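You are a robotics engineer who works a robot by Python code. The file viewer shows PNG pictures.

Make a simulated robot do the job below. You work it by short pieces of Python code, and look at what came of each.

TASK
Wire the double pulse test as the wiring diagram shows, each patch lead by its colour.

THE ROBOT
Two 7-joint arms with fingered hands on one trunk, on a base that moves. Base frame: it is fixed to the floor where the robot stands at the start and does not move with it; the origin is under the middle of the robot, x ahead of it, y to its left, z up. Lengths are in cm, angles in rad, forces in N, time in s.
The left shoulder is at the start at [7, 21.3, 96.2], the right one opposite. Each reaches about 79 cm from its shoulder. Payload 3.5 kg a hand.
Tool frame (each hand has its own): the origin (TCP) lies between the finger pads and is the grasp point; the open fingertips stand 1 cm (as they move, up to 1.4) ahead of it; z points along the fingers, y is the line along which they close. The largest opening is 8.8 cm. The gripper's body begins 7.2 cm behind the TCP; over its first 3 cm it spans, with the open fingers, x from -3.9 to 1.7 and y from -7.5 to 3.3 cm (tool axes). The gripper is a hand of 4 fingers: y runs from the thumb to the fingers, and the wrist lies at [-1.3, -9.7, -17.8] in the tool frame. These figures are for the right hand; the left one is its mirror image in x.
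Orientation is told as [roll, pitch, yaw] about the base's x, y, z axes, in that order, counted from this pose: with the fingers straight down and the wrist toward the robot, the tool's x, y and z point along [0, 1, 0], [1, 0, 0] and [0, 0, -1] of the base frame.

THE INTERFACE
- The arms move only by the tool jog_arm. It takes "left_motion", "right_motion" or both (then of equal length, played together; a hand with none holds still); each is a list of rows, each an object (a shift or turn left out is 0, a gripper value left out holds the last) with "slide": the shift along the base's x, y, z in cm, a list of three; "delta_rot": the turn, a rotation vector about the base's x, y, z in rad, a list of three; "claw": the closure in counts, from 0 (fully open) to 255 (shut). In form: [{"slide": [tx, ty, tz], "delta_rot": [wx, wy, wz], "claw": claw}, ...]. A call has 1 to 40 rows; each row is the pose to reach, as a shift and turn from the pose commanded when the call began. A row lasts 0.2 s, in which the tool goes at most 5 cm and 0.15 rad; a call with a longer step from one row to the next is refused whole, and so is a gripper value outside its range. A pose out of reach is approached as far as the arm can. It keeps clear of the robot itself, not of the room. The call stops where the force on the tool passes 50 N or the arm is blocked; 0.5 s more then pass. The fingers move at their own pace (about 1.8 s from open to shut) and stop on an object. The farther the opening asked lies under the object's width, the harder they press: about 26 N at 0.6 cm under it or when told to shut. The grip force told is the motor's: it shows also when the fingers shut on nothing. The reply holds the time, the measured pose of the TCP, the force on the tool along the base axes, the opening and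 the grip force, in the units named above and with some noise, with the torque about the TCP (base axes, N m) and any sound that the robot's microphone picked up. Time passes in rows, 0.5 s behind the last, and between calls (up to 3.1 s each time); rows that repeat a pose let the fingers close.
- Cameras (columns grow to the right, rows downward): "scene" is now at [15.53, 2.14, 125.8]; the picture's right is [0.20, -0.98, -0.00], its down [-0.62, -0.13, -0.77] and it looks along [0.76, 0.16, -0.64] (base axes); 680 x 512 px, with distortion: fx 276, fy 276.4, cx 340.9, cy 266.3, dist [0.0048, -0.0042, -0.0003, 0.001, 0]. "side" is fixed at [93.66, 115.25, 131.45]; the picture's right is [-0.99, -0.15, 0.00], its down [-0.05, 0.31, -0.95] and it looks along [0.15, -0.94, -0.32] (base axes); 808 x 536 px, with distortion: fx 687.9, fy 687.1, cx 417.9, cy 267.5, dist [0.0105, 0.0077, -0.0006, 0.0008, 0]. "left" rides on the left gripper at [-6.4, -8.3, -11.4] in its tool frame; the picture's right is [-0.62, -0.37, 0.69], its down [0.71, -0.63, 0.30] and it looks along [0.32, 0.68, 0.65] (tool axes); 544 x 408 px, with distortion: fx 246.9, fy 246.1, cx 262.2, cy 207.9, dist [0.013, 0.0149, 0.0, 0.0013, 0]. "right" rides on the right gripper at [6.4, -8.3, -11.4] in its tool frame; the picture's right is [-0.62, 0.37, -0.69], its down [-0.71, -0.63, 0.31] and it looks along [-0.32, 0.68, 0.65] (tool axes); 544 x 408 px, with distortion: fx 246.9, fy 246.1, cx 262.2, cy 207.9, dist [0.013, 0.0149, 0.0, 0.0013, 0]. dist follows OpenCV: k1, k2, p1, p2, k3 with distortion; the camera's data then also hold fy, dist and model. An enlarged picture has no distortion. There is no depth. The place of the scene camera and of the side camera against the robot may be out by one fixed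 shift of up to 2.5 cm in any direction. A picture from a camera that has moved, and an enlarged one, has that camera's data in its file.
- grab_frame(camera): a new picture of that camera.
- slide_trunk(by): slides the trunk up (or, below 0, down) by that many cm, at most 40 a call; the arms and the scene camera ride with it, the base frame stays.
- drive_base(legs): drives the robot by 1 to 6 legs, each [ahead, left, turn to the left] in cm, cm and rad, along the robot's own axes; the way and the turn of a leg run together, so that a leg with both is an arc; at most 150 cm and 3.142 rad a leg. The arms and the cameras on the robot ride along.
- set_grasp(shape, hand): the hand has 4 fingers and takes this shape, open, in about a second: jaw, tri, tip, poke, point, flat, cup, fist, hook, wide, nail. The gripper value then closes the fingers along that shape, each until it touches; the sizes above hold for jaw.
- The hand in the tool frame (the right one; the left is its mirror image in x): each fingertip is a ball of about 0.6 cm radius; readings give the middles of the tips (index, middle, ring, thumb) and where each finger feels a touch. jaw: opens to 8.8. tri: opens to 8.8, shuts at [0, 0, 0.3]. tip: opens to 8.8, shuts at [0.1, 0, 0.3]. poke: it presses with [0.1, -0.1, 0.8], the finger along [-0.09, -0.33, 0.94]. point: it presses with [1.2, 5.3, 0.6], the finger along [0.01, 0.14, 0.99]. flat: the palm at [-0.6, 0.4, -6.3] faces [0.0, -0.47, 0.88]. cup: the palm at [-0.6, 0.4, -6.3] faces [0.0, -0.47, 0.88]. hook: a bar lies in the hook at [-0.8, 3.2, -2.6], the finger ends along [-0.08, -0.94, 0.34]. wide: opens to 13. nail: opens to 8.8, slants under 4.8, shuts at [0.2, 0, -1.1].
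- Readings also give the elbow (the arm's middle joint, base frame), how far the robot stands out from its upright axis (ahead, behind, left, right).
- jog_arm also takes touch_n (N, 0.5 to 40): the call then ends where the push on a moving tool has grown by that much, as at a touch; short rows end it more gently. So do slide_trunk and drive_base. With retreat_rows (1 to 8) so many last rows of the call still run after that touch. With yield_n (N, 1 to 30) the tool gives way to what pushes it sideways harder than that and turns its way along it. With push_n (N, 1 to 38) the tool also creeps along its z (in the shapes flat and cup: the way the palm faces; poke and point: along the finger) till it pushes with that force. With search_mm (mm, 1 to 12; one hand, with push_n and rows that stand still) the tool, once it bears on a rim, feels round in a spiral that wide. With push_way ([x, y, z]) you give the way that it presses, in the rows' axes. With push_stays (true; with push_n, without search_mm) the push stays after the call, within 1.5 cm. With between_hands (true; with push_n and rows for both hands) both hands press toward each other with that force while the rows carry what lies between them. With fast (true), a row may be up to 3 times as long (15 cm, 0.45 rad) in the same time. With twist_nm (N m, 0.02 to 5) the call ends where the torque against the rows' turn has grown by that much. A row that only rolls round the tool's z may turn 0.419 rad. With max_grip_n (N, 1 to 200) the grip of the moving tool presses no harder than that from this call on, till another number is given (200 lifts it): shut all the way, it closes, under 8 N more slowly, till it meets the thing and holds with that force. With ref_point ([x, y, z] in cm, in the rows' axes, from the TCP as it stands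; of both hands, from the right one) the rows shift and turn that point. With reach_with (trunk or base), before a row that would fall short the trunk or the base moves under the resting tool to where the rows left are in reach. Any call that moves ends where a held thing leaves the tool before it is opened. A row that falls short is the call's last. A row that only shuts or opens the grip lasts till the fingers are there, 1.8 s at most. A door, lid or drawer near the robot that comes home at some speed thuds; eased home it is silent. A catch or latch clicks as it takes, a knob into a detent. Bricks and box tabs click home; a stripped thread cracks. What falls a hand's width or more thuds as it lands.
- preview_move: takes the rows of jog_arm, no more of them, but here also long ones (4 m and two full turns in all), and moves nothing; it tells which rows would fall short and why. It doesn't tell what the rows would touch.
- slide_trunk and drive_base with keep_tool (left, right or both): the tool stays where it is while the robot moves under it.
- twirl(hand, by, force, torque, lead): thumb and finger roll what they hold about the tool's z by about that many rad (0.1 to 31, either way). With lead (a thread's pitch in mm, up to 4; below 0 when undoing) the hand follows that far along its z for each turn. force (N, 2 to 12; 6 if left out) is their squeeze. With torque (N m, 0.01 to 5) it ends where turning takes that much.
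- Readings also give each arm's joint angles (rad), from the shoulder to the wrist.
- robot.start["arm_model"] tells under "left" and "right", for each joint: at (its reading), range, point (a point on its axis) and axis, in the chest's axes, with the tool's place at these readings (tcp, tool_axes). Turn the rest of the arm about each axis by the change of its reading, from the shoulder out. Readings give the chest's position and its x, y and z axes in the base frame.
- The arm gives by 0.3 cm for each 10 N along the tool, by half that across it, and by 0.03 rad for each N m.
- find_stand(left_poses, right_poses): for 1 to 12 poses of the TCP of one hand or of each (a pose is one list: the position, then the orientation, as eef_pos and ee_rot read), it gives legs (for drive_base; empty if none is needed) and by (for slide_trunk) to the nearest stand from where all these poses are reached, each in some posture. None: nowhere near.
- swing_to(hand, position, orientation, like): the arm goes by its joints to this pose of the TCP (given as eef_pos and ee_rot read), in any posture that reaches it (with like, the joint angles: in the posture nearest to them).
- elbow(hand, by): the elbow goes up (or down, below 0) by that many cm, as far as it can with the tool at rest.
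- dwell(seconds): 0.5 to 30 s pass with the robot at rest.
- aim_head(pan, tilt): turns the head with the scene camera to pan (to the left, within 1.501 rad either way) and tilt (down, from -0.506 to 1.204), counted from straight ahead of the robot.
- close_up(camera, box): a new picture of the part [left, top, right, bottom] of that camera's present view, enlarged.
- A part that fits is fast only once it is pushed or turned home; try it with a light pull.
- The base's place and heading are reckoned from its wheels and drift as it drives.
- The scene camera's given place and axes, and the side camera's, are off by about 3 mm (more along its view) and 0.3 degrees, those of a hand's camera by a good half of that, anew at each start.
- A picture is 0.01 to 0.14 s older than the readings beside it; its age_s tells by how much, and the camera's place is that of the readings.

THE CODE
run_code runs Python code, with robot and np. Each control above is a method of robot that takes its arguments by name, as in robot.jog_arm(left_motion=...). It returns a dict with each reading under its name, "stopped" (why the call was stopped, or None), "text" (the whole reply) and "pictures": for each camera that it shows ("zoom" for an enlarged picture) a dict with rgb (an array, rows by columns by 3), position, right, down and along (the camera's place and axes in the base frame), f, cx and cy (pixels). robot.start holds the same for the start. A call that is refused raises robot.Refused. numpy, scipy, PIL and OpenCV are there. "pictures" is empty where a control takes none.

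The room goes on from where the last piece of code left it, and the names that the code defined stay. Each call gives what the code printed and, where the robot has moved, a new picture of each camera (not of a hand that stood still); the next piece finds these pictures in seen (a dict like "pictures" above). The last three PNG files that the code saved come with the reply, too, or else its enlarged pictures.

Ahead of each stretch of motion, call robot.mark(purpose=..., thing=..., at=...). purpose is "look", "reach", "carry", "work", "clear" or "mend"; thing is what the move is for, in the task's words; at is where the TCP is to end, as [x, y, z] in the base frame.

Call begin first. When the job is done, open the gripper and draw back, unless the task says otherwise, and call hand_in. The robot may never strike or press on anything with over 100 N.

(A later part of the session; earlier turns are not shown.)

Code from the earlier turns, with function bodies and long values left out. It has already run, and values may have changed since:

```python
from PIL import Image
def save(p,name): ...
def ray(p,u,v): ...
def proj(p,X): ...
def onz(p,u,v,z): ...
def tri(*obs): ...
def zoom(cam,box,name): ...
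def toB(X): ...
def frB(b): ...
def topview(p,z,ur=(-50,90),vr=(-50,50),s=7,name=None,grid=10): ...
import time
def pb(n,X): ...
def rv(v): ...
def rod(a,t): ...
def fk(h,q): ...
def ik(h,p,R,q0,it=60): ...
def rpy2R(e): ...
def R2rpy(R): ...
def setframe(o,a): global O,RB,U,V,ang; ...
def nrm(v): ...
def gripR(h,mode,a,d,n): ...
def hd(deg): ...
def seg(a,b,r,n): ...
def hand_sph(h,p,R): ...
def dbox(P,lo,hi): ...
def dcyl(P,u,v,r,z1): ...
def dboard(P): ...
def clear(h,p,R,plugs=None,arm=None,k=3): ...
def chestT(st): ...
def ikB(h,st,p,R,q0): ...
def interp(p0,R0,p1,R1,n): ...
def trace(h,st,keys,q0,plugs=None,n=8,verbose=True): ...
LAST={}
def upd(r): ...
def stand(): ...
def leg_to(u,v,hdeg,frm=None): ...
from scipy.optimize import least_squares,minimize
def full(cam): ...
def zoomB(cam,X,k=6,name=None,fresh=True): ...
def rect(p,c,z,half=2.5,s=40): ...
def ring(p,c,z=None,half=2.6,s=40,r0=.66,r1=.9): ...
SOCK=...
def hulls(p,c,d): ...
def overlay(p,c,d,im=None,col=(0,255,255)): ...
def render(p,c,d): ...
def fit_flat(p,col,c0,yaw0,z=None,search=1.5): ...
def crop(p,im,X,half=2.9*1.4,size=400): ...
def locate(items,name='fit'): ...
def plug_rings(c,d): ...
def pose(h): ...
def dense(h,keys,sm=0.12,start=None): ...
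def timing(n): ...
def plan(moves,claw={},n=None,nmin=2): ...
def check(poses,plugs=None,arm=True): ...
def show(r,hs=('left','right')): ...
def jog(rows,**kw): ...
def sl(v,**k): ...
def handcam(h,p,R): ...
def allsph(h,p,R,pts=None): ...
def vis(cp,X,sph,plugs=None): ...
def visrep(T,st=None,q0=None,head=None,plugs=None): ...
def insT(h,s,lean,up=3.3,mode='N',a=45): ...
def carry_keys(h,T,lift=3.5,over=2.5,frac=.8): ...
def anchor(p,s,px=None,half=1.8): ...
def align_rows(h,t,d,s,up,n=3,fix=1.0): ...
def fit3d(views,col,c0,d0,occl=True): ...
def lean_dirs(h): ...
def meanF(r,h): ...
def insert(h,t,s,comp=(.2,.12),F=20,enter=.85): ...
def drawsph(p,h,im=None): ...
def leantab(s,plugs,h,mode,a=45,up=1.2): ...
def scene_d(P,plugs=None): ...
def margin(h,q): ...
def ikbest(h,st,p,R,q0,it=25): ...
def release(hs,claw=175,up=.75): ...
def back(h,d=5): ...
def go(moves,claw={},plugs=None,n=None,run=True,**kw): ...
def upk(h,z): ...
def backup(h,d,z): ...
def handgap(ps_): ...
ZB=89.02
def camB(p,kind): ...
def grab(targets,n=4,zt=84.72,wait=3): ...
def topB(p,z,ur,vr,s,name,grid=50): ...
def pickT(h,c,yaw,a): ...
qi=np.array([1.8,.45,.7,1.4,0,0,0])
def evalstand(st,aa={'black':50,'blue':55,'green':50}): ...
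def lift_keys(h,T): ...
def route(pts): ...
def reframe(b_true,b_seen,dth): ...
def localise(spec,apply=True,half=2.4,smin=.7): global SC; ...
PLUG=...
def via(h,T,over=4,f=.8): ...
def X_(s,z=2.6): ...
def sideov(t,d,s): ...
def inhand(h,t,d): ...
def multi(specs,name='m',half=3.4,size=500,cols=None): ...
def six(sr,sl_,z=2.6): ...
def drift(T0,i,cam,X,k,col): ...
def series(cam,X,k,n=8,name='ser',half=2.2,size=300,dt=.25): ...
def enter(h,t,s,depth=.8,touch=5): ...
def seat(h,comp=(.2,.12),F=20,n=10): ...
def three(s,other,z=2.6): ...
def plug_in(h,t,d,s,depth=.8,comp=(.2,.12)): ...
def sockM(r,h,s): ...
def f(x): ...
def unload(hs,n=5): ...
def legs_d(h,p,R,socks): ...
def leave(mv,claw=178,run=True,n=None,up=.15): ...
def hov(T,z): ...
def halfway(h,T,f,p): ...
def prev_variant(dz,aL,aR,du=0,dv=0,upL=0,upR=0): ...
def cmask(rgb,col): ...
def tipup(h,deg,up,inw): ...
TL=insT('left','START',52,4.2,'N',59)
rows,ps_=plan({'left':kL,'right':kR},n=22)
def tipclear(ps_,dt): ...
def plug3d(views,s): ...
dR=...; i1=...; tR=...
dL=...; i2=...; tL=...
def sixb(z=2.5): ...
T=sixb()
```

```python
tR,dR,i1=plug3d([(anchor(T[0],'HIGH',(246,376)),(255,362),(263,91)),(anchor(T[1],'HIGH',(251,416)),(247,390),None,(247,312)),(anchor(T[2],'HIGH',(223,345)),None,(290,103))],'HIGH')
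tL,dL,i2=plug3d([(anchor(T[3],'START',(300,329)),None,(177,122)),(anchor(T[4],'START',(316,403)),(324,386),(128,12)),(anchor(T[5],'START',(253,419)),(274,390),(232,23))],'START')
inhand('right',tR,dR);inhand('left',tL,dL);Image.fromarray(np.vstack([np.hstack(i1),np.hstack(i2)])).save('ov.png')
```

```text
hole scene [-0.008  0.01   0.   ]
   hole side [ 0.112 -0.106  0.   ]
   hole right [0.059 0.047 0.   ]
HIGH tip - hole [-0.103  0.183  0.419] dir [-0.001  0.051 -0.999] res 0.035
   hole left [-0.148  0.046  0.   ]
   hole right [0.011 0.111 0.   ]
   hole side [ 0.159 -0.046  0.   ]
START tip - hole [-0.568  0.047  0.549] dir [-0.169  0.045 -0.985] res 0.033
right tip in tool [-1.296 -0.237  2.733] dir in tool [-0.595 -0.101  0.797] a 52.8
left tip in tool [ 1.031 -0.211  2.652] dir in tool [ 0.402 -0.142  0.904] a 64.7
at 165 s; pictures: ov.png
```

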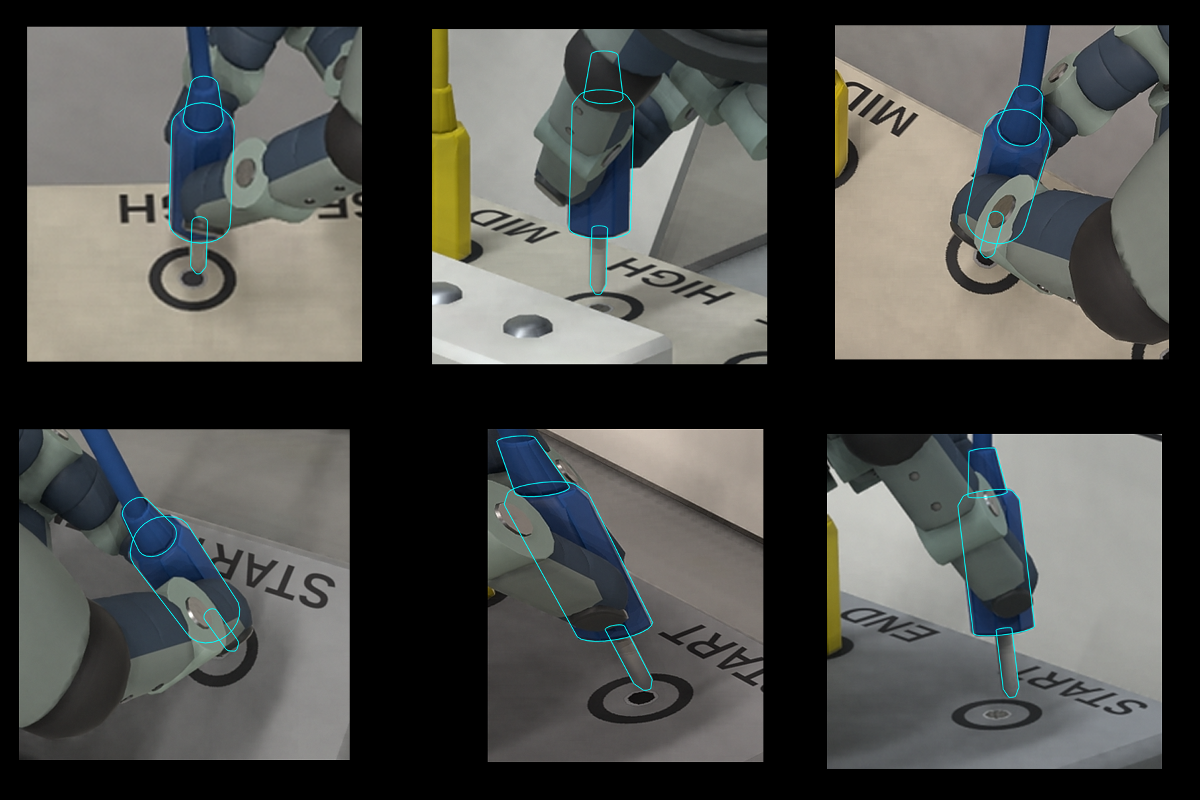

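```python
def plug_in(h,t,d,s,depth=.8,comp=(.2,.1),n=7):
    e=np.array([SOCK[s],0,ZB])-t;dz=-e[2]+depth;z0=max(0,-e[2]-.12);zs=pose(h)[0][2];ax=d*[1,1,0]
    rows=[sl(e*[1,1,0]+[0,0,-z]+ax*k) for z,k in ((z0*.5,0),(z0,0),(z0+(dz-z0)*.35,.2),(z0+(dz-z0)*.7,1.0),(dz,2.0))]
    r=jog({h+'_motion':rows},touch_n=6);went=zs-pose(h)[0][2]+e[2];print('depth by the arm',went)
    if went<.38: return r
    l,th=lean_dirs(h);c=l*comp[0]+th*comp[1]+ax*.7
    r=jog({h+'_motion':[sl(c*min(1,(k+1)/4)) for k in range(n)]},push_n=20,push_way=[0,0,-1]);sockM(r,h,s)
    if 'snap' in r['text']: unload([h],n=4)
    return r
robot.mark(purpose='work',thing='blue plug into HIGH',at=list(frB([SOCK['HIGH'],0,ZB+1.5])))
r=plug_in('right',tR,dR,'HIGH');time.sleep(3.5);T=sixb()
```

```text
stopped: None t 166.0
right [13.348 -0.153 91.48 ] F [-0.036  0.221  4.5  ] w 0.88 g 24.6 tips [0.14, 0.94, 0.31] [0.2, -0.99, 0.22] elbow [-12.  32. 119.] q [1.751, 0.335, 0.826, 1.171, 0.058, -0.138, -0.307]
  > left_touch: [[-0.09, 0.69, 0.27], -, -, [-0.01, -0.63, 0.34]]
  > right_touch: [[0.07, 0.67, 0.3], -, -, [0.21, -0.63, 0.25]]
  > right joints allow a turn about the tool's z of: [1.047, -0.873]
depth by the arm 0.5112687987950437
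stopped: None t 167.8
right [13.383 -0.202 90.49 ] F [ 0.136  0.837 13.8  ] w 0.78 g 26.4 tips [0.1, 0.85, 0.33] [0.32, -0.91, 0.17] elbow [-12.  32. 118.] q [1.717, 0.33, 0.822, 1.148, 0.026, -0.131, -0.318]
  > left_mean force: [-0.19, 0.0, -0.12]
  > left_touch: [[-0.14, 0.63, 0.28], -, -, [0.0, -0.61, 0.28]]
  > right_mean force: [0.88, 1.09, 14.77]
  > right_touch: [[0.12, 0.65, 0.29], -, -, [0.27, -0.6, 0.19]]
  > right joints allow a turn about the tool's z of: [1.222, -0.873]
  > heard: snap
F [ 0.077  1.399 14.77 ] tau [-0.03  -0.009 -0.04 ] r [-0.497 -0.202  1.92 ] M at pin [-0.087  0.065 -0.047]
stopped: None t 168.8
right [13.279 -0.092 90.54 ] F [2.623 1.149 2.   ] w 0.76 g 26.0 tips [0.1, 0.85, 0.33] [0.16, -0.95, 0.16] elbow [-12.  32. 119.] q [1.735, 0.335, 0.819, 1.169, 0.042, -0.129, -0.311]
  > left_mean force: [-0.11, -0.09, -0.17]
  > left_touch: [[-0.08, 0.62, 0.3], -, -, [0.01, -0.59, 0.29]]
  > right_mean force: [1.43, -0.97, 7.29]
  > right_touch: [[0.1, 0.62, 0.33], -, -, [0.12, -0.65, 0.22]]
  > right joints allow a turn about the tool's z of: [1.222, -0.873]
at 169 s; pictures: scene, right, side, m.png
```

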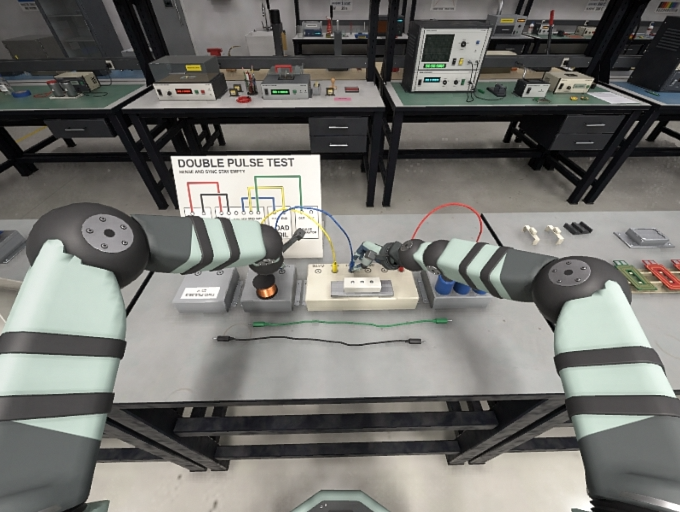

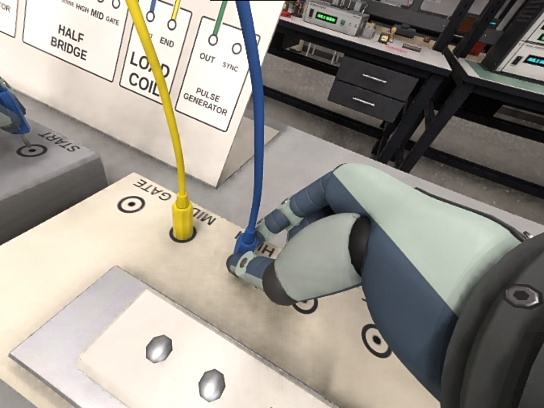

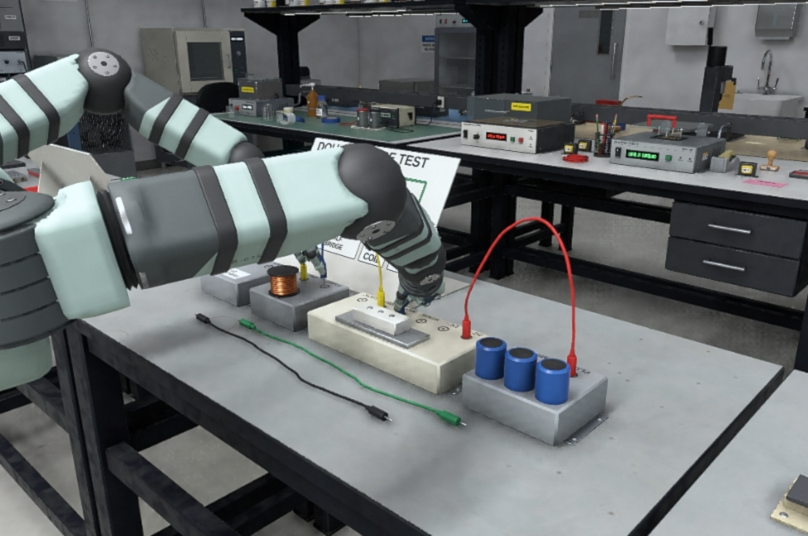

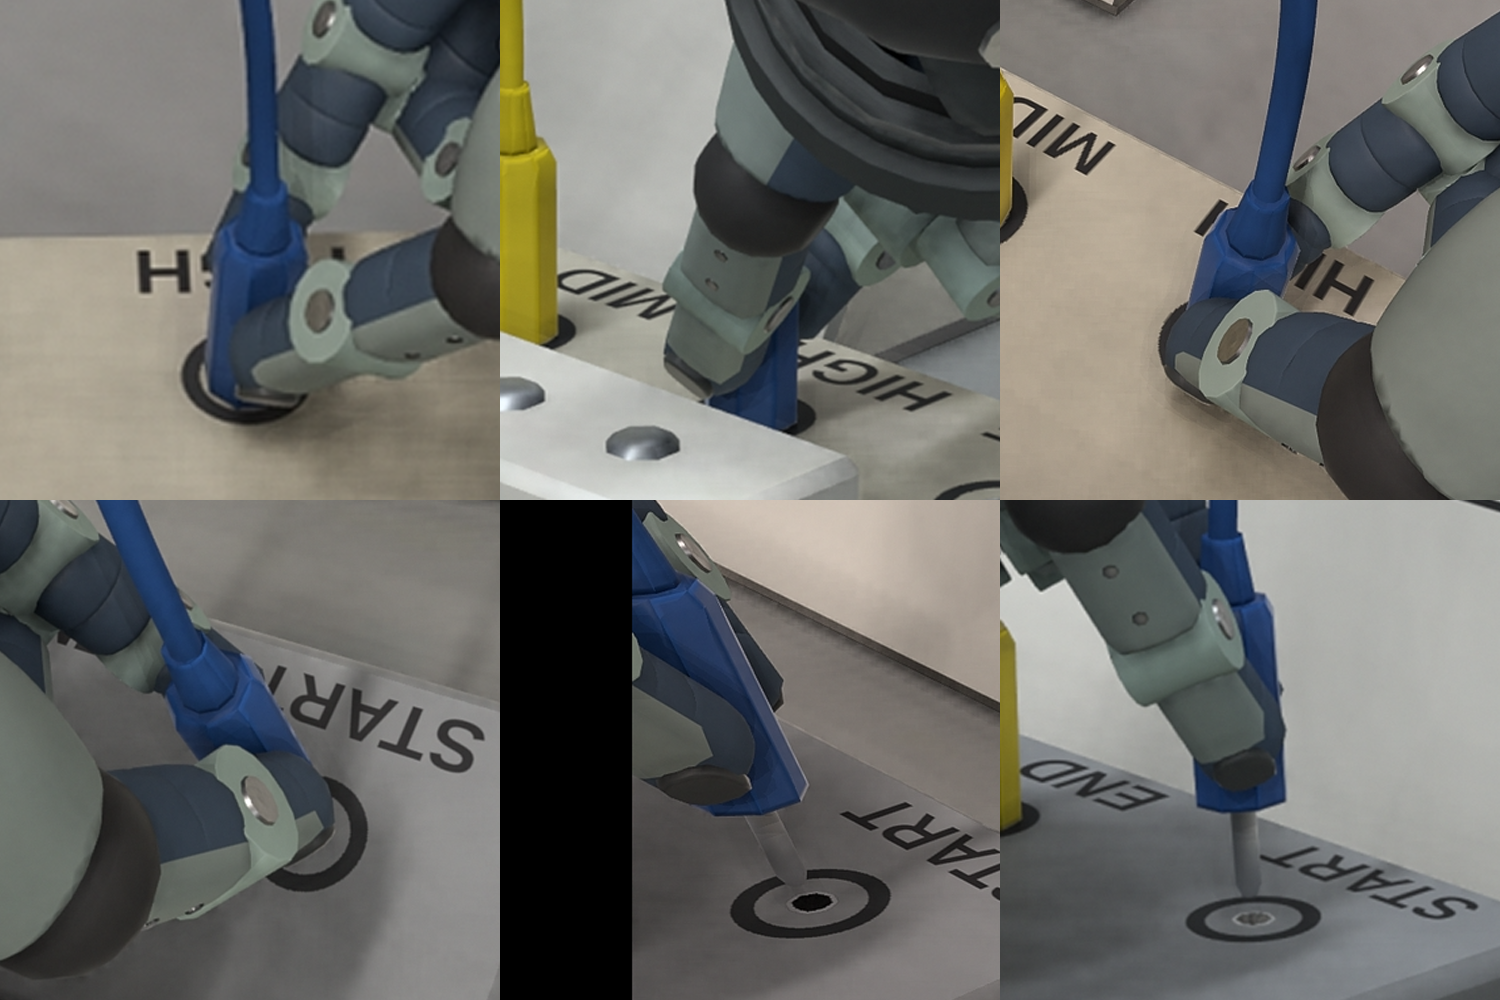

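```python
tL,dL,i2=plug3d([(anchor(T[3],'START',(306,332)),None,(186,140)),(anchor(T[4],'START',(311,402)),(297,385),None,(266,317)),(anchor(T[5],'START',(253,419)),(249,396),(222,36))],'START')
inhand('left',tL,dL)
p_,R_=pose('left');print('seated clearance',clear('left',p_+np.array([SOCK['START'],0,ZB-1.4])-tL,R_))
if np.linalg.norm(dL[:2])<.14:
    robot.mark(purpose='work',thing='blue plug into START',at=list(frB([SOCK['START'],0,ZB+1.6])))
    r=plug_in('left',tL,dL,'START',comp=(.15,.1));T=sixb()
```

```text
hole left [-0.249  0.049  0.   ]
   hole right [0.273 0.043 0.   ]
   hole side [ 0.159 -0.046  0.   ]
START tip - hole [-0.076  0.09   0.325] dir [-0.067  0.025 -0.997] res 0.025
left tip in tool [1.241 0.092 2.607] dir in tool [ 0.452 -0.048  0.891] a 63.0
seated clearance [(0.5, 'ring', 'coil'), (0.9, 'ring', 'plugEND'), (1.7, 'idx', 'coilbox')]
stopped: None t 170.7
left [33.127  0.185 91.41 ] F [0.808 1.444 3.2  ] w 0.61 g 22.3 tips [-0.31, 0.85, 0.42] [-0.07, -0.95, 0.2] elbow [ 42.  32. 125.] q [1.995, 0.171, 0.627, 1.419, 0.799, 0.244, 0.796]
  > left_touch: [[-0.1, 0.59, 0.38], -, -, [-0.12, -0.56, 0.37]]
  > right_touch: [[0.15, 0.6, 0.33], -, -, [0.04, -0.63, 0.25]]
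  > left joints allow a turn about the tool's z of: [2.269, -0.873]
depth by the arm 0.4953283736547718
stopped: None t 172.5
left [33.189  0.218 90.31 ] F [ 0.321  1.094 17.9  ] w 0.49 g 26.4 tips [-0.05, 0.82, 0.32] [-0.18, -0.91, 0.25] elbow [ 42.  31. 125.] q [1.963, 0.166, 0.618, 1.403, 0.784, 0.267, 0.801]
  > left_mean force: [0.5, -0.43, 14.89]
  > left_touch: [[-0.15, 0.66, 0.26], -, [2.6, -0.59, -4.63], [-0.21, -0.62, 0.18]]
  > right_mean force: [1.76, -4.77, 0.64]
  > right_touch: [[0.09, 0.64, 0.29], -, -, [-0.07, -0.54, 0.15]]
  > left joints allow a turn about the tool's z of: [2.269, -0.873]
  > heard: snap
F [ 0.657 -0.057 14.89 ] tau [-0.027 -0.031 -0.02 ] r [-0.021  0.218  1.74 ] M at pin [ 0.007 -0.017 -0.021]
stopped: None t 173.5
left [33.043  0.199 90.41 ] F [ 0.847 -2.717  2.   ] w 0.47 g 25.8 tips [-0.05, 0.82, 0.32] [-0.18, -0.91, 0.25] elbow [ 42.  32. 125.] q [1.976, 0.168, 0.62, 1.41, 0.791, 0.251, 0.799]
  > left_mean force: [-0.56, -1.86, 7.0]
  > left_touch: [[-0.16, 0.7, 0.25], -, -, [-0.16, -0.62, 0.25]]
  > right_mean force: [2.54, -2.06, 2.48]
  > right_touch: [[0.13, 0.52, 0.33], -, -, [-0.04, -0.62, 0.17]]
  > left joints allow a turn about the tool's z of: [2.269, -0.873]
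at 174 s; pictures: scene, left, side, m.png
```

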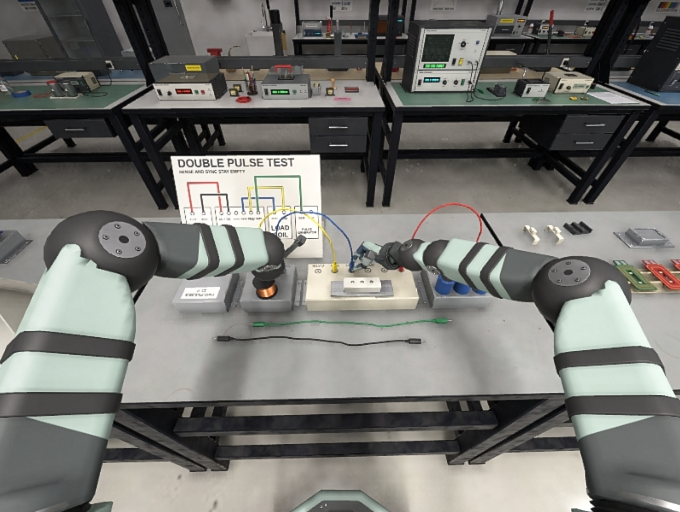

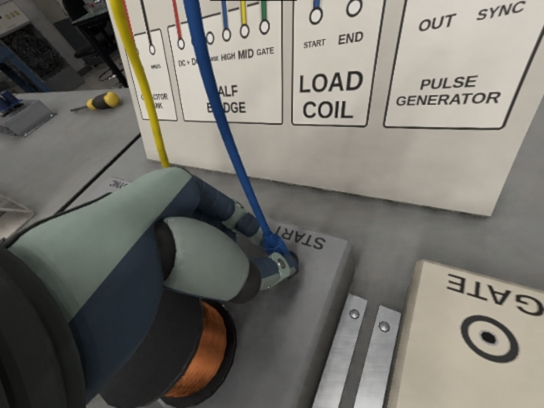

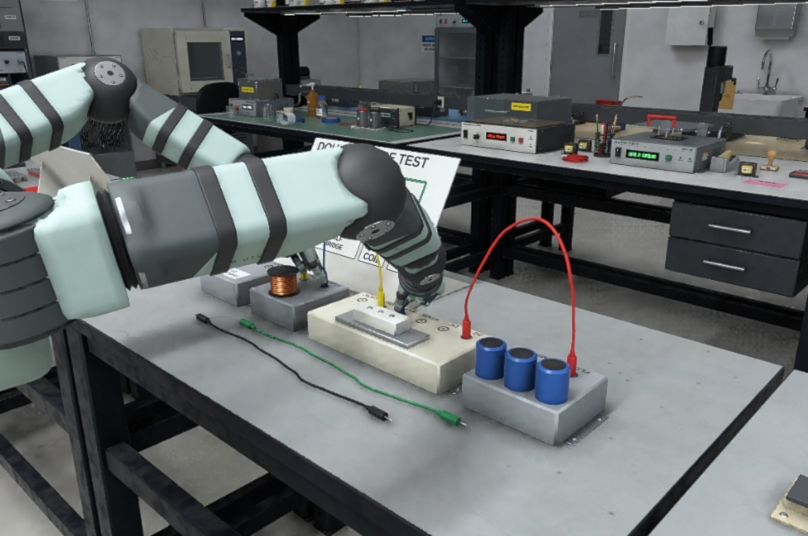

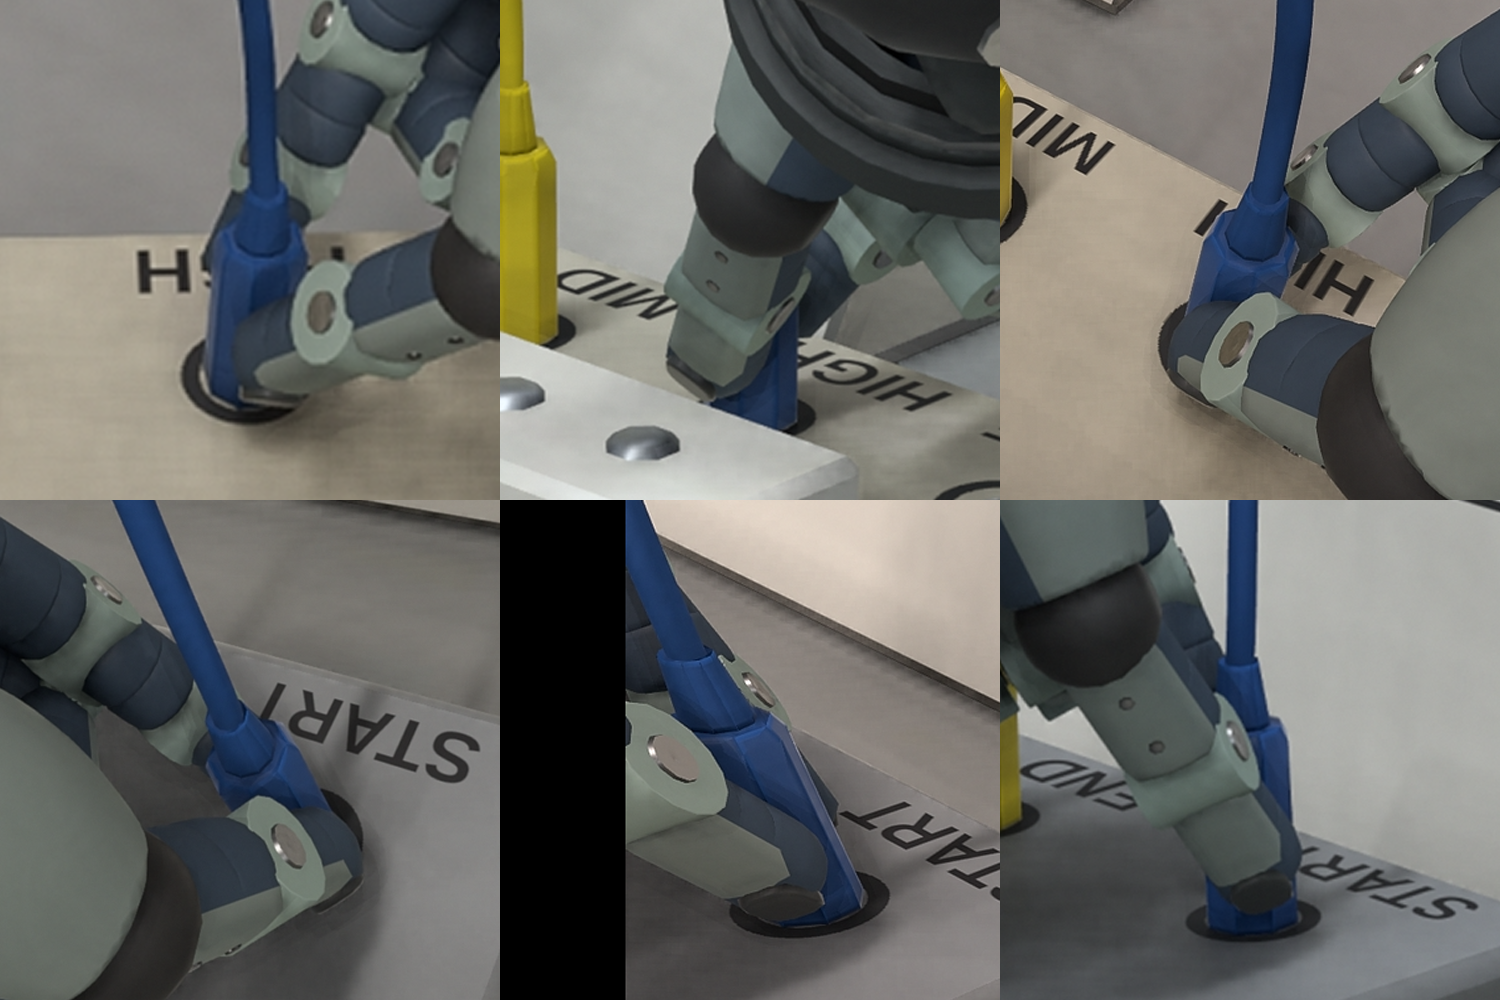

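```python
plugged=['PLUS','DC+','MID','END','HIGH','START']
def scan(h,s,a,up,ls,legs):
    for l in ls:
        T_=insT(h,s,l,up,'N',a);print('  ',s,a,up,l,[x for x in clear(h,*T_,k=9) if x[2] not in('hb','capbox','coilbox','pg')][:2],legs_d(h,*T_,legs))
scan('right','MINUS',57,1.5,range(120,171,8),['PLUS'])
scan('left','DC-',52,1.3,range(0,46,15),['HIGH'])
A_,ya,B_,yb=PLUG['black']
def prev_variant(dz,aL,aR,du=0,dv=0,upL=0,upR=0):
    off=np.array([-du,-dv,dz]);TR_=pickT('right',A_,ya,aR);TL_=pickT('left',B_,yb,aL)
    mv={'right':[backup('right',5,.5),halfway('right',TR_,.35,(9,10,100)),(TR_[0]+off+[0,0,2.5+upR],TR_[1]),(TR_[0]+off+[0,0,upR],TR_[1])],'left':[backup('left',5,.5),halfway('left',TL_,.35,(40,11,101)),(TL_[0]+off+[0,0,2.5+upL],TL_[1]),(TL_[0]+off+[0,0,upL],TL_[1])]}
    rows,_=plan(mv);t=[l for l in robot.preview_move(**rows)['text'].split('\n') if 'fingertips' not in l];print(dz,aL,aR,du,dv,[x.split('; another')[0].replace('hand would fall short','') for x in t])
for dz,du in[(0,0),(8,0),(0,4)]:
    for aL,aR in[(25,52),(25,55),(45,55),(48,52)]: prev_variant(dz,aL,aR,du,upL=3 if aL<30 else 0)
full('scene')
for lr,ll in[(140,15),(140,30),(150,0)]: visrep({'right':insT('right','MINUS',lr,3.5,'N',57),'left':insT('left','DC-',ll,3.2,'N',52)},q0={'left':qi,'right':qi})
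```

```text
MINUS 57 1.5 120 [(0.4, 'thumb', 'caps'), (2.2, 'mid', 'plugPLUS')] {'PLUS': (2.5, 'mid')}
   MINUS 57 1.5 128 [(0.4, 'thumb', 'caps'), (1.6, 'ring', 'plugPLUS')] {'PLUS': (2.0, 'ring')}
   MINUS 57 1.5 136 [(0.5, 'thumb', 'caps'), (1.1, 'ring', 'plugPLUS')] {'PLUS': (1.5, 'mid')}
   MINUS 57 1.5 144 [(0.6, 'thumb', 'caps'), (0.8, 'ring', 'plugPLUS')] {'PLUS': (0.9, 'ring')}
   MINUS 57 1.5 152 [(0.3, 'ring', 'plugPLUS'), (0.9, 'thumb', 'caps')] {'PLUS': (0.1, 'palm')}
   MINUS 57 1.5 160 [(0.3, 'ring', 'plugPLUS'), (0.9, 'thumb', 'caps')] {'PLUS': (-0.6, 'palm')}
   MINUS 57 1.5 168 [(0.5, 'ring', 'plugPLUS'), (0.8, 'thumb', 'caps')] {'PLUS': (-1.0, 'palm')}
   DC- 52 1.3 0 [(1.3, 'palm', 'plugHIGH'), (2.0, 'thumb', 'module')] {'HIGH': (0.5, 'palm')}
   DC- 52 1.3 15 [(1.1, 'palm', 'plugHIGH'), (1.6, 'thumb', 'module')] {'HIGH': (0.9, 'palm')}
   DC- 52 1.3 30 [(1.7, 'thumb', 'module'), (1.9, 'ring', 'plugHIGH')] {'HIGH': (1.8, 'palm')}
   DC- 52 1.3 45 [(1.2, 'ring', 'module'), (3.0, 'thumb', 'plugDC+')] {'HIGH': (3.4, 'palm')}
0 25 52 0 0 ['every row is in reach']
0 25 55 0 0 ['every row is in reach']
0 45 55 0 0 ['every row is in reach']
0 48 52 0 0 ['every row is in reach']
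8 25 52 0 0 ['every row is in reach']
8 25 55 0 0 ['every row is in reach']
8 45 55 0 0 ['every row is in reach']
8 48 52 0 0 ['every row is in reach']
0 25 52 4 0 ['every row is in reach']
0 25 55 4 0 ['every row is in reach']
0 45 55 4 0 ['every row is in reach']
0 48 52 4 0 ['every row is in reach']
  right True [(1.4, 'ring', 'plugPLUS'), (1.8, 'thumb', 'caps'), (4.0, 'idx', 'capbox')]
  left True [(2.4, 'ring', 'plugHIGH'), (2.9, 'thumb', 'module'), (3.4, 'ring', 'hb')]
   pin of right {'side': (-0.7,), 'scene': (0.8,), 'right': (-0.4, (238, 276)), 'left': (1.1, (511, 230))}
   pin of left {'side': (1.5,), 'scene': (0.6,), 'right': (0.9, (-79, 339)), 'left': (-0.5, (283, 276))}
  right True [(1.4, 'ring', 'plugPLUS'), (1.8, 'thumb', 'caps'), (4.0, 'idx', 'capbox')]
  left True [(2.6, 'ring', 'plugHIGH'), (3.1, 'ring', 'module'), (3.4, 'ring', 'hb')]
   pin of right {'side': (-0.7,), 'scene': (0.8,), 'right': (-0.4, (238, 276)), 'left': (0.9, (561, 287))}
   pin of left {'side': (1.5,), 'scene': (-2.2,), 'right': (0.7, (-79, 339)), 'left': (-0.5, (283, 276))}
  right True [(1.2, 'ring', 'plugPLUS'), (1.9, 'thumb', 'caps'), (4.0, 'idx', 'capbox')]
  left True [(2.8, 'palm', 'plugHIGH'), (3.0, 'thumb', 'module'), (3.4, 'ring', 'hb')]
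   pin of right {'side': (-0.7,), 'scene': (0.9,), 'right': (-0.4, (238, 276)), 'left': (1.3, (462, 191))}
   pin of left {'side': (1.5,), 'scene': (0.5,), 'right': (1.2, (-47, 284)), 'left': (-0.5, (283, 276))}
at 174 s; pictures: scene, side
```

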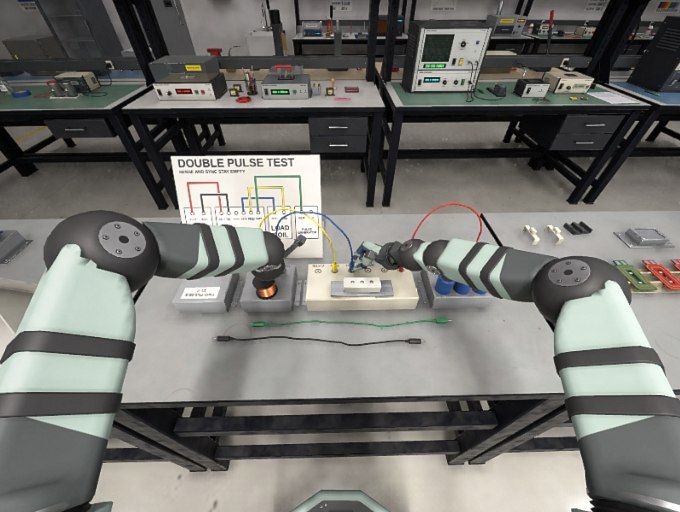

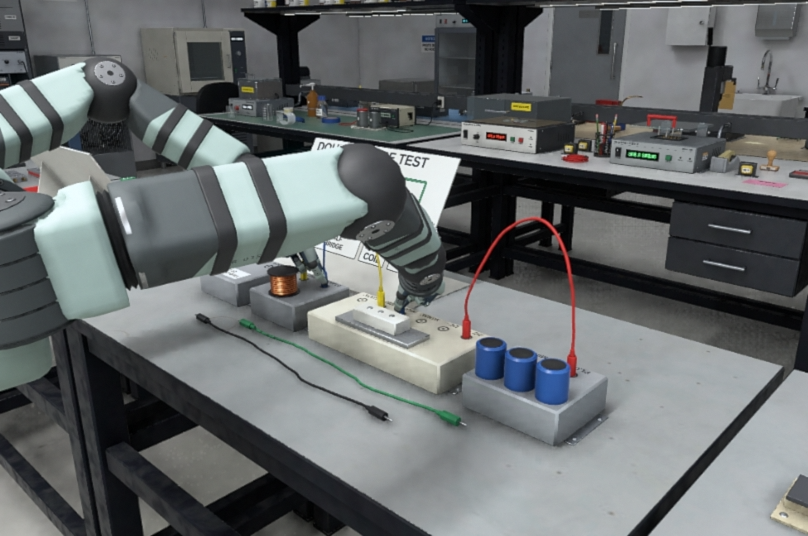

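```python
import inspect
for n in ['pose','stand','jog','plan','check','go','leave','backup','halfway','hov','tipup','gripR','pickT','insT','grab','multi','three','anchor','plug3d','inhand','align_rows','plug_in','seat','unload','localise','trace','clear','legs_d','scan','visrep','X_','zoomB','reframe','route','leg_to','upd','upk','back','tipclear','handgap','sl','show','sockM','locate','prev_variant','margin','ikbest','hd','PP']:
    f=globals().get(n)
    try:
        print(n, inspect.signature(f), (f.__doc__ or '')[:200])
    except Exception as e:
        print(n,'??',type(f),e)
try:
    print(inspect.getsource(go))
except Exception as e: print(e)
print(stand())
print(PLUG)
print(A_,ya,B_,yb)
```

```text
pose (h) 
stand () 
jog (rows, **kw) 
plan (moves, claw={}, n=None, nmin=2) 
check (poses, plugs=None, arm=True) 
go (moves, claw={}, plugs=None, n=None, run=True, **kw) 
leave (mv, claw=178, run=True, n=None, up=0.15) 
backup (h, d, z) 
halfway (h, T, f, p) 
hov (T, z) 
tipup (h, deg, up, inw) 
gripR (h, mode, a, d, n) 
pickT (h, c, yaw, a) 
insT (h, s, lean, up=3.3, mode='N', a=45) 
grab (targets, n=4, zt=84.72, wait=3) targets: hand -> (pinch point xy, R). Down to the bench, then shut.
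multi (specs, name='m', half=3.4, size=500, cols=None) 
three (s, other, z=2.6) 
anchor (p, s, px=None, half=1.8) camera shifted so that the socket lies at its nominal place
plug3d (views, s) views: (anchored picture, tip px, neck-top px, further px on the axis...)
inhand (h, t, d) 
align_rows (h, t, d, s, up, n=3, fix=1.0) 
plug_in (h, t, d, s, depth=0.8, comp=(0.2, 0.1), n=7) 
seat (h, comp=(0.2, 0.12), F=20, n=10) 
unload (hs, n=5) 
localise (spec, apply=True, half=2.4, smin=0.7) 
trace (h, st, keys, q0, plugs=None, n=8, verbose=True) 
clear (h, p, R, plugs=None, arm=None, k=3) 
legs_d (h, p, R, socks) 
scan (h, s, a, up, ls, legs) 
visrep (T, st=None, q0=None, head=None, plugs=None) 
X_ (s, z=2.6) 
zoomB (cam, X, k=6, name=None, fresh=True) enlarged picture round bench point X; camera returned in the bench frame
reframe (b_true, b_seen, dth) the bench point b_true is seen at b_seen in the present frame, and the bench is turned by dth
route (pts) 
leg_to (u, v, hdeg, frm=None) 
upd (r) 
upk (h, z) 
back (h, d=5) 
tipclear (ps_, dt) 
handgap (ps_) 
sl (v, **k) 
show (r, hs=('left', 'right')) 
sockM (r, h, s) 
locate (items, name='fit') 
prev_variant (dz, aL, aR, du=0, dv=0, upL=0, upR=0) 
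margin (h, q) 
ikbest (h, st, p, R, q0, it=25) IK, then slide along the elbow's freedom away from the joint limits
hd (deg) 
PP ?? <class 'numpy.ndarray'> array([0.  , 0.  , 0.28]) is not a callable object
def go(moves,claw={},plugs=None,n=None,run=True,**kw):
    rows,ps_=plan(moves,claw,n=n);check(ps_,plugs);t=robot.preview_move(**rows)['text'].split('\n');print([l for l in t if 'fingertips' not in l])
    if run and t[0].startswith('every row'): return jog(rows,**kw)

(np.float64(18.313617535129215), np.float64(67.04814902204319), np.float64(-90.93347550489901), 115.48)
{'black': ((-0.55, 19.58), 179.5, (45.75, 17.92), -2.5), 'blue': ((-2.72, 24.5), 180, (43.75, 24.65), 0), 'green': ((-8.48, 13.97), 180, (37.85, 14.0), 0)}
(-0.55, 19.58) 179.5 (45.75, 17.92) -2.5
at 174 s; pictures: none, as the robot has not moved
```

```python
for c in ['scene','side']:
    f=full(c);Image.fromarray(f['rgb']).resize((f['rgb'].shape[1]*2,f['rgb'].shape[0]*2),Image.BICUBIC).save(c+'_f.png')
for h in ('left','right'): print(h,pose(h)[0],LAST[h+'_gripper_width'],LAST[h+'_joint angles'])
```

```text
left [33.043  0.199 90.41 ] 0.47 [1.976, 0.168, 0.62, 1.41, 0.791, 0.251, 0.799]
right [13.512 -0.073 90.74 ] 0.72 [1.735, 0.333, 0.819, 1.171, 0.044, -0.131, -0.309]
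at 174 s; pictures: scene_f.png, side_f.png
```

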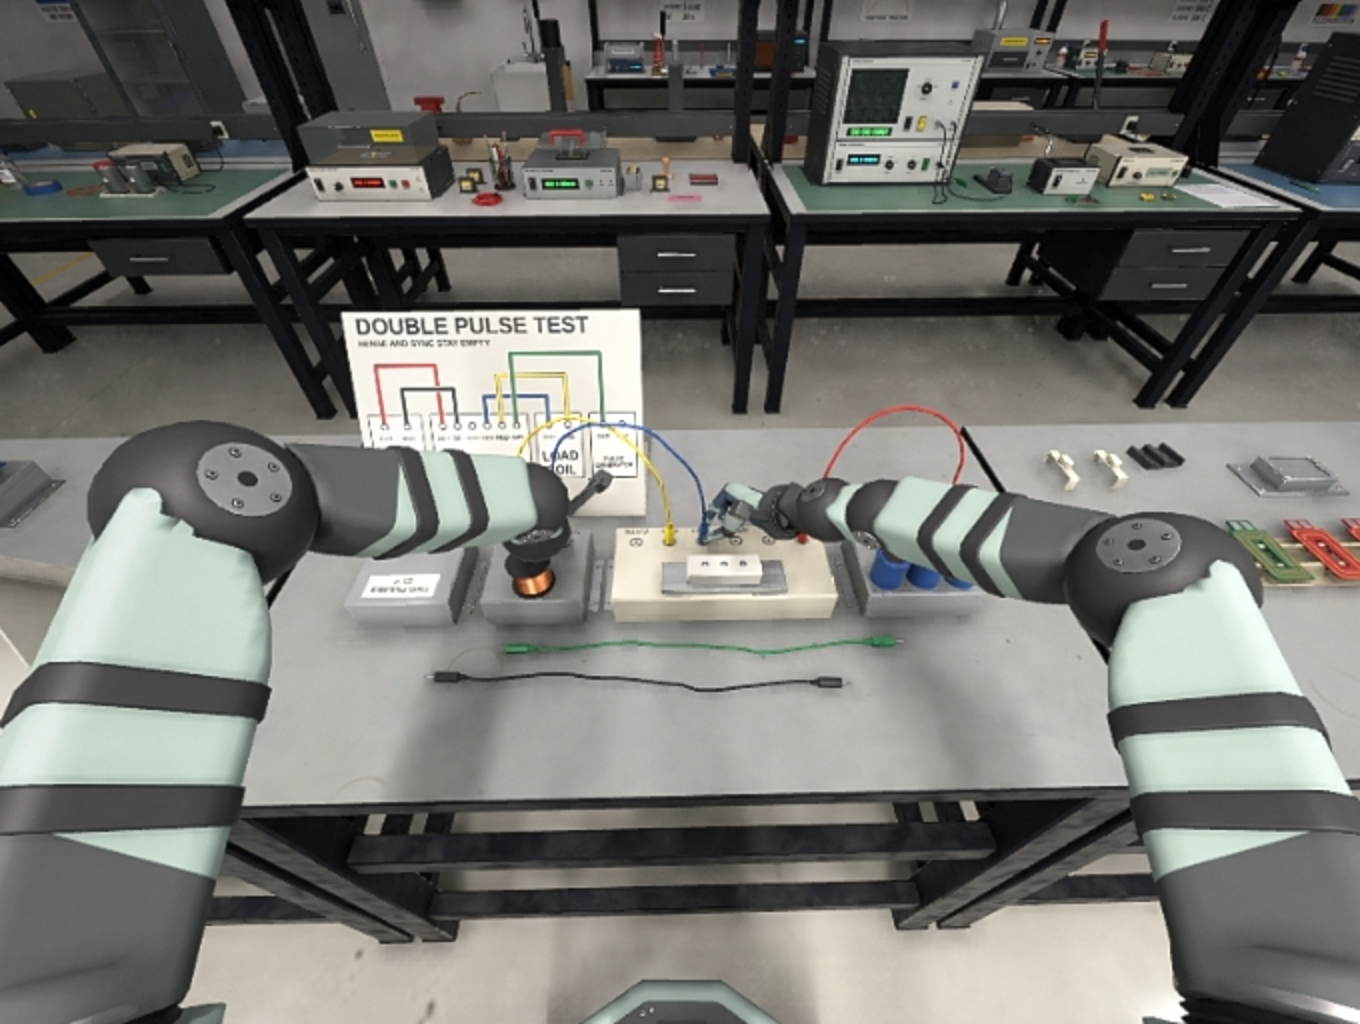

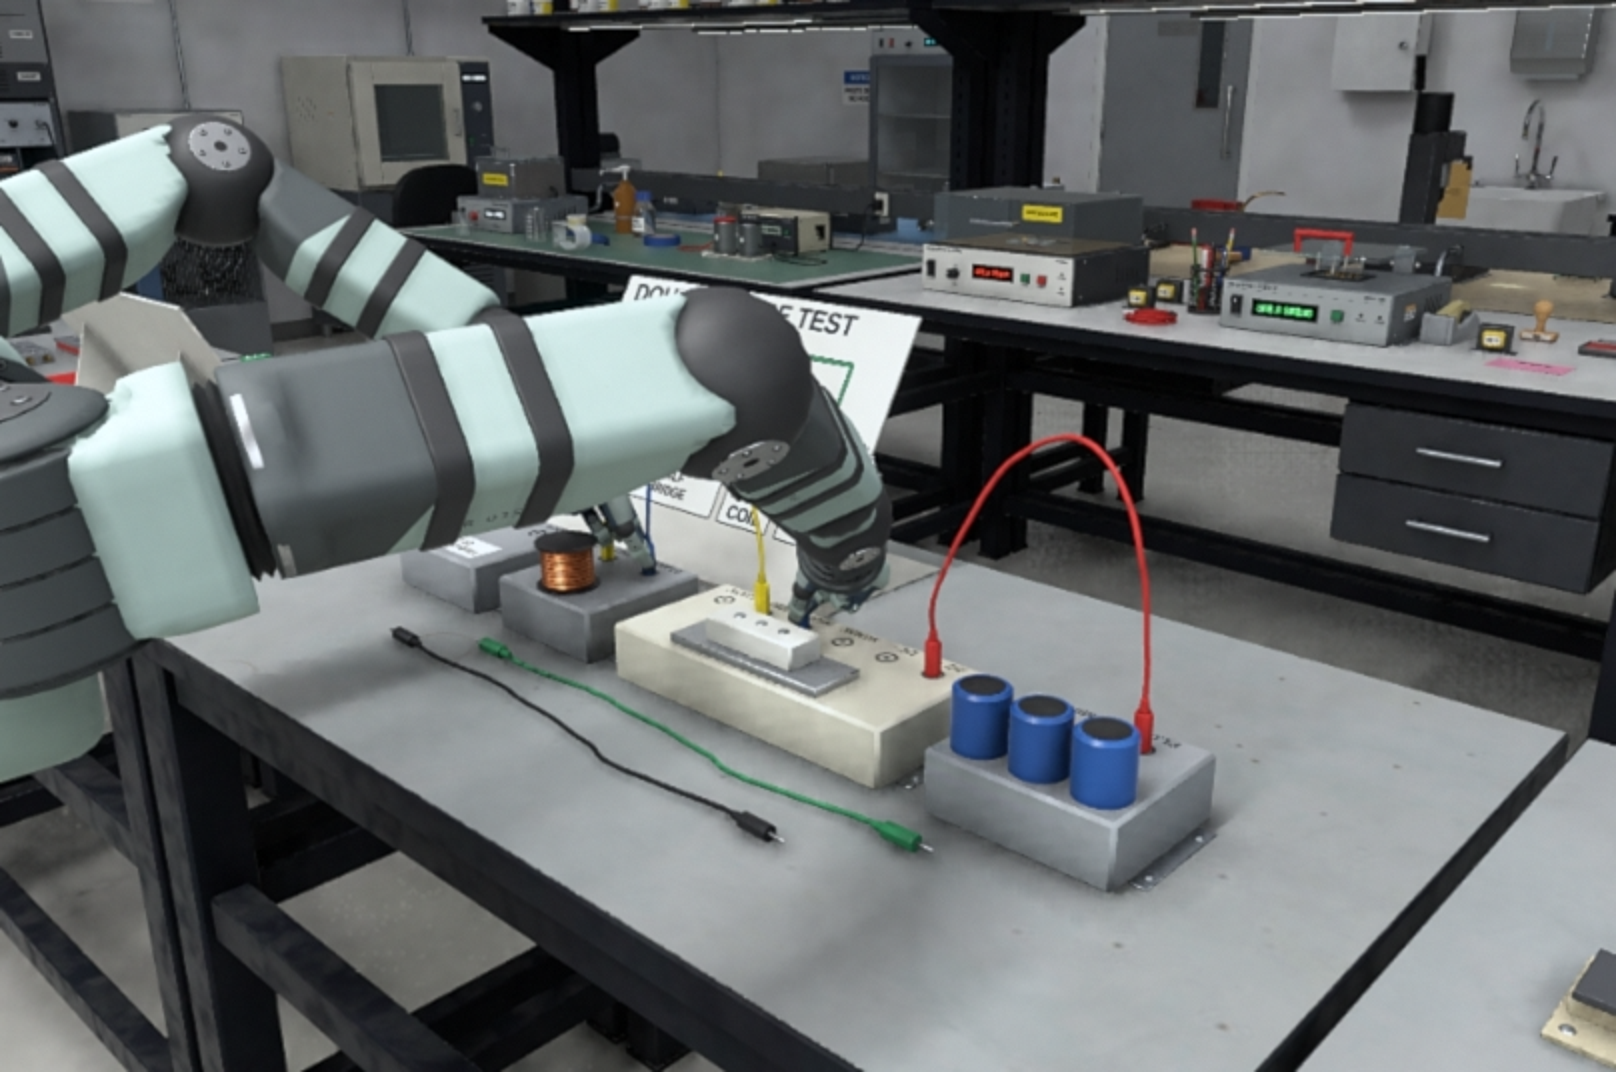

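```python
o=locate([('scene','black',A_,ya),('side','black',A_,ya,8),('scene','black',B_,yb),('side','black',B_,yb,8)])
aL,aR=47,53
TR_=pickT('right',A_,ya,aR);TL_=pickT('left',B_,yb,aL)
mv={'right':[backup('right',5,.5),halfway('right',TR_,.35,(9,10,100)),hov(TR_,2.5)],'left':[backup('left',5,.5),halfway('left',TL_,.35,(40,11,101)),hov(TL_,2.5)]}
rows,ps_=plan(mv)
for i,((p1,R1),(p2,R2)) in enumerate(zip(ps_['right'],ps_['left'])):
    if i<12: print(i,p1.round(1),legs_d('right',p1,R1,['DC+','HIGH','MID']),p2.round(1),legs_d('left',p2,R2,['START','END']))
leave(mv,run=False)
for a in (50,52,55): scan('right','MINUS',a,1.6,[130,140,150],['PLUS','DC+'])
for a in (45,48): scan('left','DC-',a,1.6,[15,25,35,45],['HIGH','MID','DC+'])
```

```text
scene black [-0.58 19.6  84.65] 178.1 0.57
side black [-0.697 19.691 84.65 ] 177.1 0.94
scene black [45.402 18.069 84.65 ] -1.4 0.99
side black [44.896 18.339 84.65 ] 0.3 0.96
0 [12.6 -0.1 92.3] {'DC+': (2.6, 'flange'), 'HIGH': (1.6, 'idx'), 'MID': (5.6, 'idx')} [33.5  0.7 92. ] {'START': (1.0, 'idx'), 'END': (1.3, 'mid')}
1 [11.   0.2 95. ] {'DC+': (2.3, 'palm'), 'HIGH': (2.7, 'idx'), 'MID': (7.0, 'idx')} [34.4  1.9 95. ] {'START': (2.1, 'idx'), 'END': (1.3, 'mid')}
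2 [10.2  2.  96.6] {'DC+': (2.9, 'palm'), 'HIGH': (3.0, 'idx'), 'MID': (7.6, 'idx')} [35.7  3.9 96.9] {'START': (4.0, 'idx'), 'END': (2.1, 'idx')}
3 [ 9.8  4.5 97.7] {'DC+': (4.4, 'ring'), 'HIGH': (3.9, 'idx'), 'MID': (8.2, 'idx')} [37.   6.1 98.2] {'START': (6.1, 'idx'), 'END': (3.7, 'idx')}
4 [ 9.5  6.9 98.7] {'DC+': (6.3, 'ring'), 'HIGH': (5.4, 'idx'), 'MID': (9.2, 'idx')} [38.3  8.2 99.4] {'START': (8.3, 'idx'), 'END': (5.8, 'idx')}
5 [ 9.   9.3 99.5] {'DC+': (8.1, 'ring'), 'HIGH': (7.4, 'idx'), 'MID': (10.6, 'idx')} [ 39.6  10.3 100.4] {'START': (10.5, 'idx'), 'END': (7.9, 'idx')}
6 [ 8.2 10.9 98.8] {'DC+': (9.1, 'ring'), 'HIGH': (9.0, 'idx'), 'MID': (12.0, 'idx')} [40.5 11.6 99.7] {'START': (11.5, 'idx'), 'END': (8.9, 'idx')}
7 [ 7.  12.1 97.2] {'DC+': (9.7, 'ring'), 'HIGH': (10.4, 'idx'), 'MID': (13.2, 'idx')} [41.1 12.5 98. ] {'START': (12.0, 'idx'), 'END': (9.5, 'idx')}
8 [ 5.9 13.4 95.6] {'DC+': (10.6, 'ring'), 'HIGH': (11.7, 'idx'), 'MID': (14.3, 'idx')} [41.8 13.4 96.2] {'START': (12.4, 'idx'), 'END': (10.3, 'idx')}
9 [ 4.7 14.6 93.9] {'DC+': (11.6, 'ring'), 'HIGH': (12.9, 'palm'), 'MID': (15.4, 'palm')} [42.5 14.3 94.5] {'START': (12.9, 'palm'), 'END': (11.2, 'idx')}
10 [ 3.5 15.9 92.3] {'DC+': (12.6, 'ring'), 'HIGH': (14.1, 'palm'), 'MID': (16.5, 'palm')} [43.1 15.2 92.7] {'START': (13.6, 'palm'), 'END': (12.0, 'idx')}
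11 [ 2.4 17.1 90.7] {'DC+': (13.7, 'mid'), 'HIGH': (15.4, 'palm'), 'MID': (17.7, 'palm')} [43.8 16.1 91. ] {'START': (14.4, 'palm'), 'END': (12.9, 'idx')}
right 15 rows; ik ok [(1.5, 'idx', 'plugHIGH', 0), (2.9, 'thumb', 'module', 0), (3.1, 'idx', 'table', 14), (3.4, 'ring', 'hb', 0)] q [ 1.93 -0.38  0.54  1.78  1.41  0.17  0.16] elbow [  9.  34. 123.]
left 15 rows; ik ok [(0.6, 'ring', 'coil', 0), (0.9, 'idx', 'plugSTART', 0), (1.4, 'mid', 'plugEND', 0), (3.2, 'idx', 'coilbox', 0)] q [ 2.04 -0.14  0.33  2.    1.12  0.43  0.13] elbow [ 34.  32. 126.]
hand gap 11.1
['every row is in reach']
   MINUS 50 1.6 130 [(0.0, 'thumb', 'caps'), (1.5, 'ring', 'plugPLUS')] {'PLUS': (1.9, 'mid'), 'DC+': (8.7, 'cam')}
   MINUS 50 1.6 140 [(0.3, 'thumb', 'caps'), (0.9, 'ring', 'plugPLUS')] {'PLUS': (1.1, 'mid'), 'DC+': (9.8, 'thumb')}
   MINUS 50 1.6 150 [(0.2, 'ring', 'plugPLUS'), (0.5, 'thumb', 'caps')] {'PLUS': (0.4, 'ring'), 'DC+': (10.2, 'thumb')}
   MINUS 52 1.6 130 [(0.2, 'thumb', 'caps'), (1.5, 'ring', 'plugPLUS')] {'PLUS': (1.9, 'ring'), 'DC+': (8.3, 'cam')}
   MINUS 52 1.6 140 [(0.4, 'thumb', 'caps'), (0.9, 'ring', 'plugPLUS')] {'PLUS': (1.1, 'mid'), 'DC+': (9.7, 'cam')}
   MINUS 52 1.6 150 [(0.3, 'ring', 'plugPLUS'), (0.7, 'thumb', 'caps')] {'PLUS': (0.4, 'palm'), 'DC+': (10.1, 'thumb')}
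   MINUS 55 1.6 130 [(0.4, 'thumb', 'caps'), (1.5, 'ring', 'plugPLUS')] {'PLUS': (1.9, 'ring'), 'DC+': (7.6, 'cam')}
   MINUS 55 1.6 140 [(0.5, 'thumb', 'caps'), (0.9, 'ring', 'plugPLUS')] {'PLUS': (1.2, 'mid'), 'DC+': (9.0, 'cam')}
   MINUS 55 1.6 150 [(0.4, 'ring', 'plugPLUS'), (0.9, 'thumb', 'caps')] {'PLUS': (0.4, 'palm'), 'DC+': (10.1, 'thumb')}
   DC- 45 1.6 15 [(0.5, 'palm', 'plugHIGH'), (1.5, 'thumb', 'module')] {'HIGH': (0.4, 'palm'), 'MID': (5.0, 'palm'), 'DC+': (4.7, 'thumb')}
   DC- 45 1.6 25 [(1.1, 'palm', 'plugHIGH'), (1.3, 'thumb', 'module')] {'HIGH': (1.1, 'palm'), 'MID': (5.4, 'palm'), 'DC+': (4.3, 'thumb')}
   DC- 45 1.6 35 [(1.3, 'ring', 'module'), (2.1, 'ring', 'plugHIGH')] {'HIGH': (2.2, 'palm'), 'MID': (6.1, 'palm'), 'DC+': (4.0, 'thumb')}
   DC- 45 1.6 45 [(0.8, 'ring', 'module'), (2.9, 'ring', 'plugHIGH')] {'HIGH': (3.2, 'mid'), 'MID': (7.1, 'palm'), 'DC+': (3.6, 'thumb')}
   DC- 48 1.6 15 [(0.8, 'palm', 'plugHIGH'), (1.7, 'thumb', 'module')] {'HIGH': (0.6, 'palm'), 'MID': (5.2, 'palm'), 'DC+': (4.6, 'thumb')}
   DC- 48 1.6 25 [(1.3, 'ring', 'plugHIGH'), (1.5, 'thumb', 'module')] {'HIGH': (1.2, 'palm'), 'MID': (5.5, 'palm'), 'DC+': (4.3, 'thumb')}
   DC- 48 1.6 35 [(1.6, 'ring', 'module'), (2.2, 'ring', 'plugHIGH')] {'HIGH': (2.2, 'palm'), 'MID': (6.2, 'palm'), 'DC+': (3.9, 'thumb')}
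   DC- 48 1.6 45 [(1.1, 'ring', 'module'), (3.0, 'ring', 'plugHIGH')] {'HIGH': (3.3, 'mid'), 'MID': (7.2, 'palm'), 'DC+': (3.6, 'thumb')}
at 174 s; pictures: scene, side, fit.png
```

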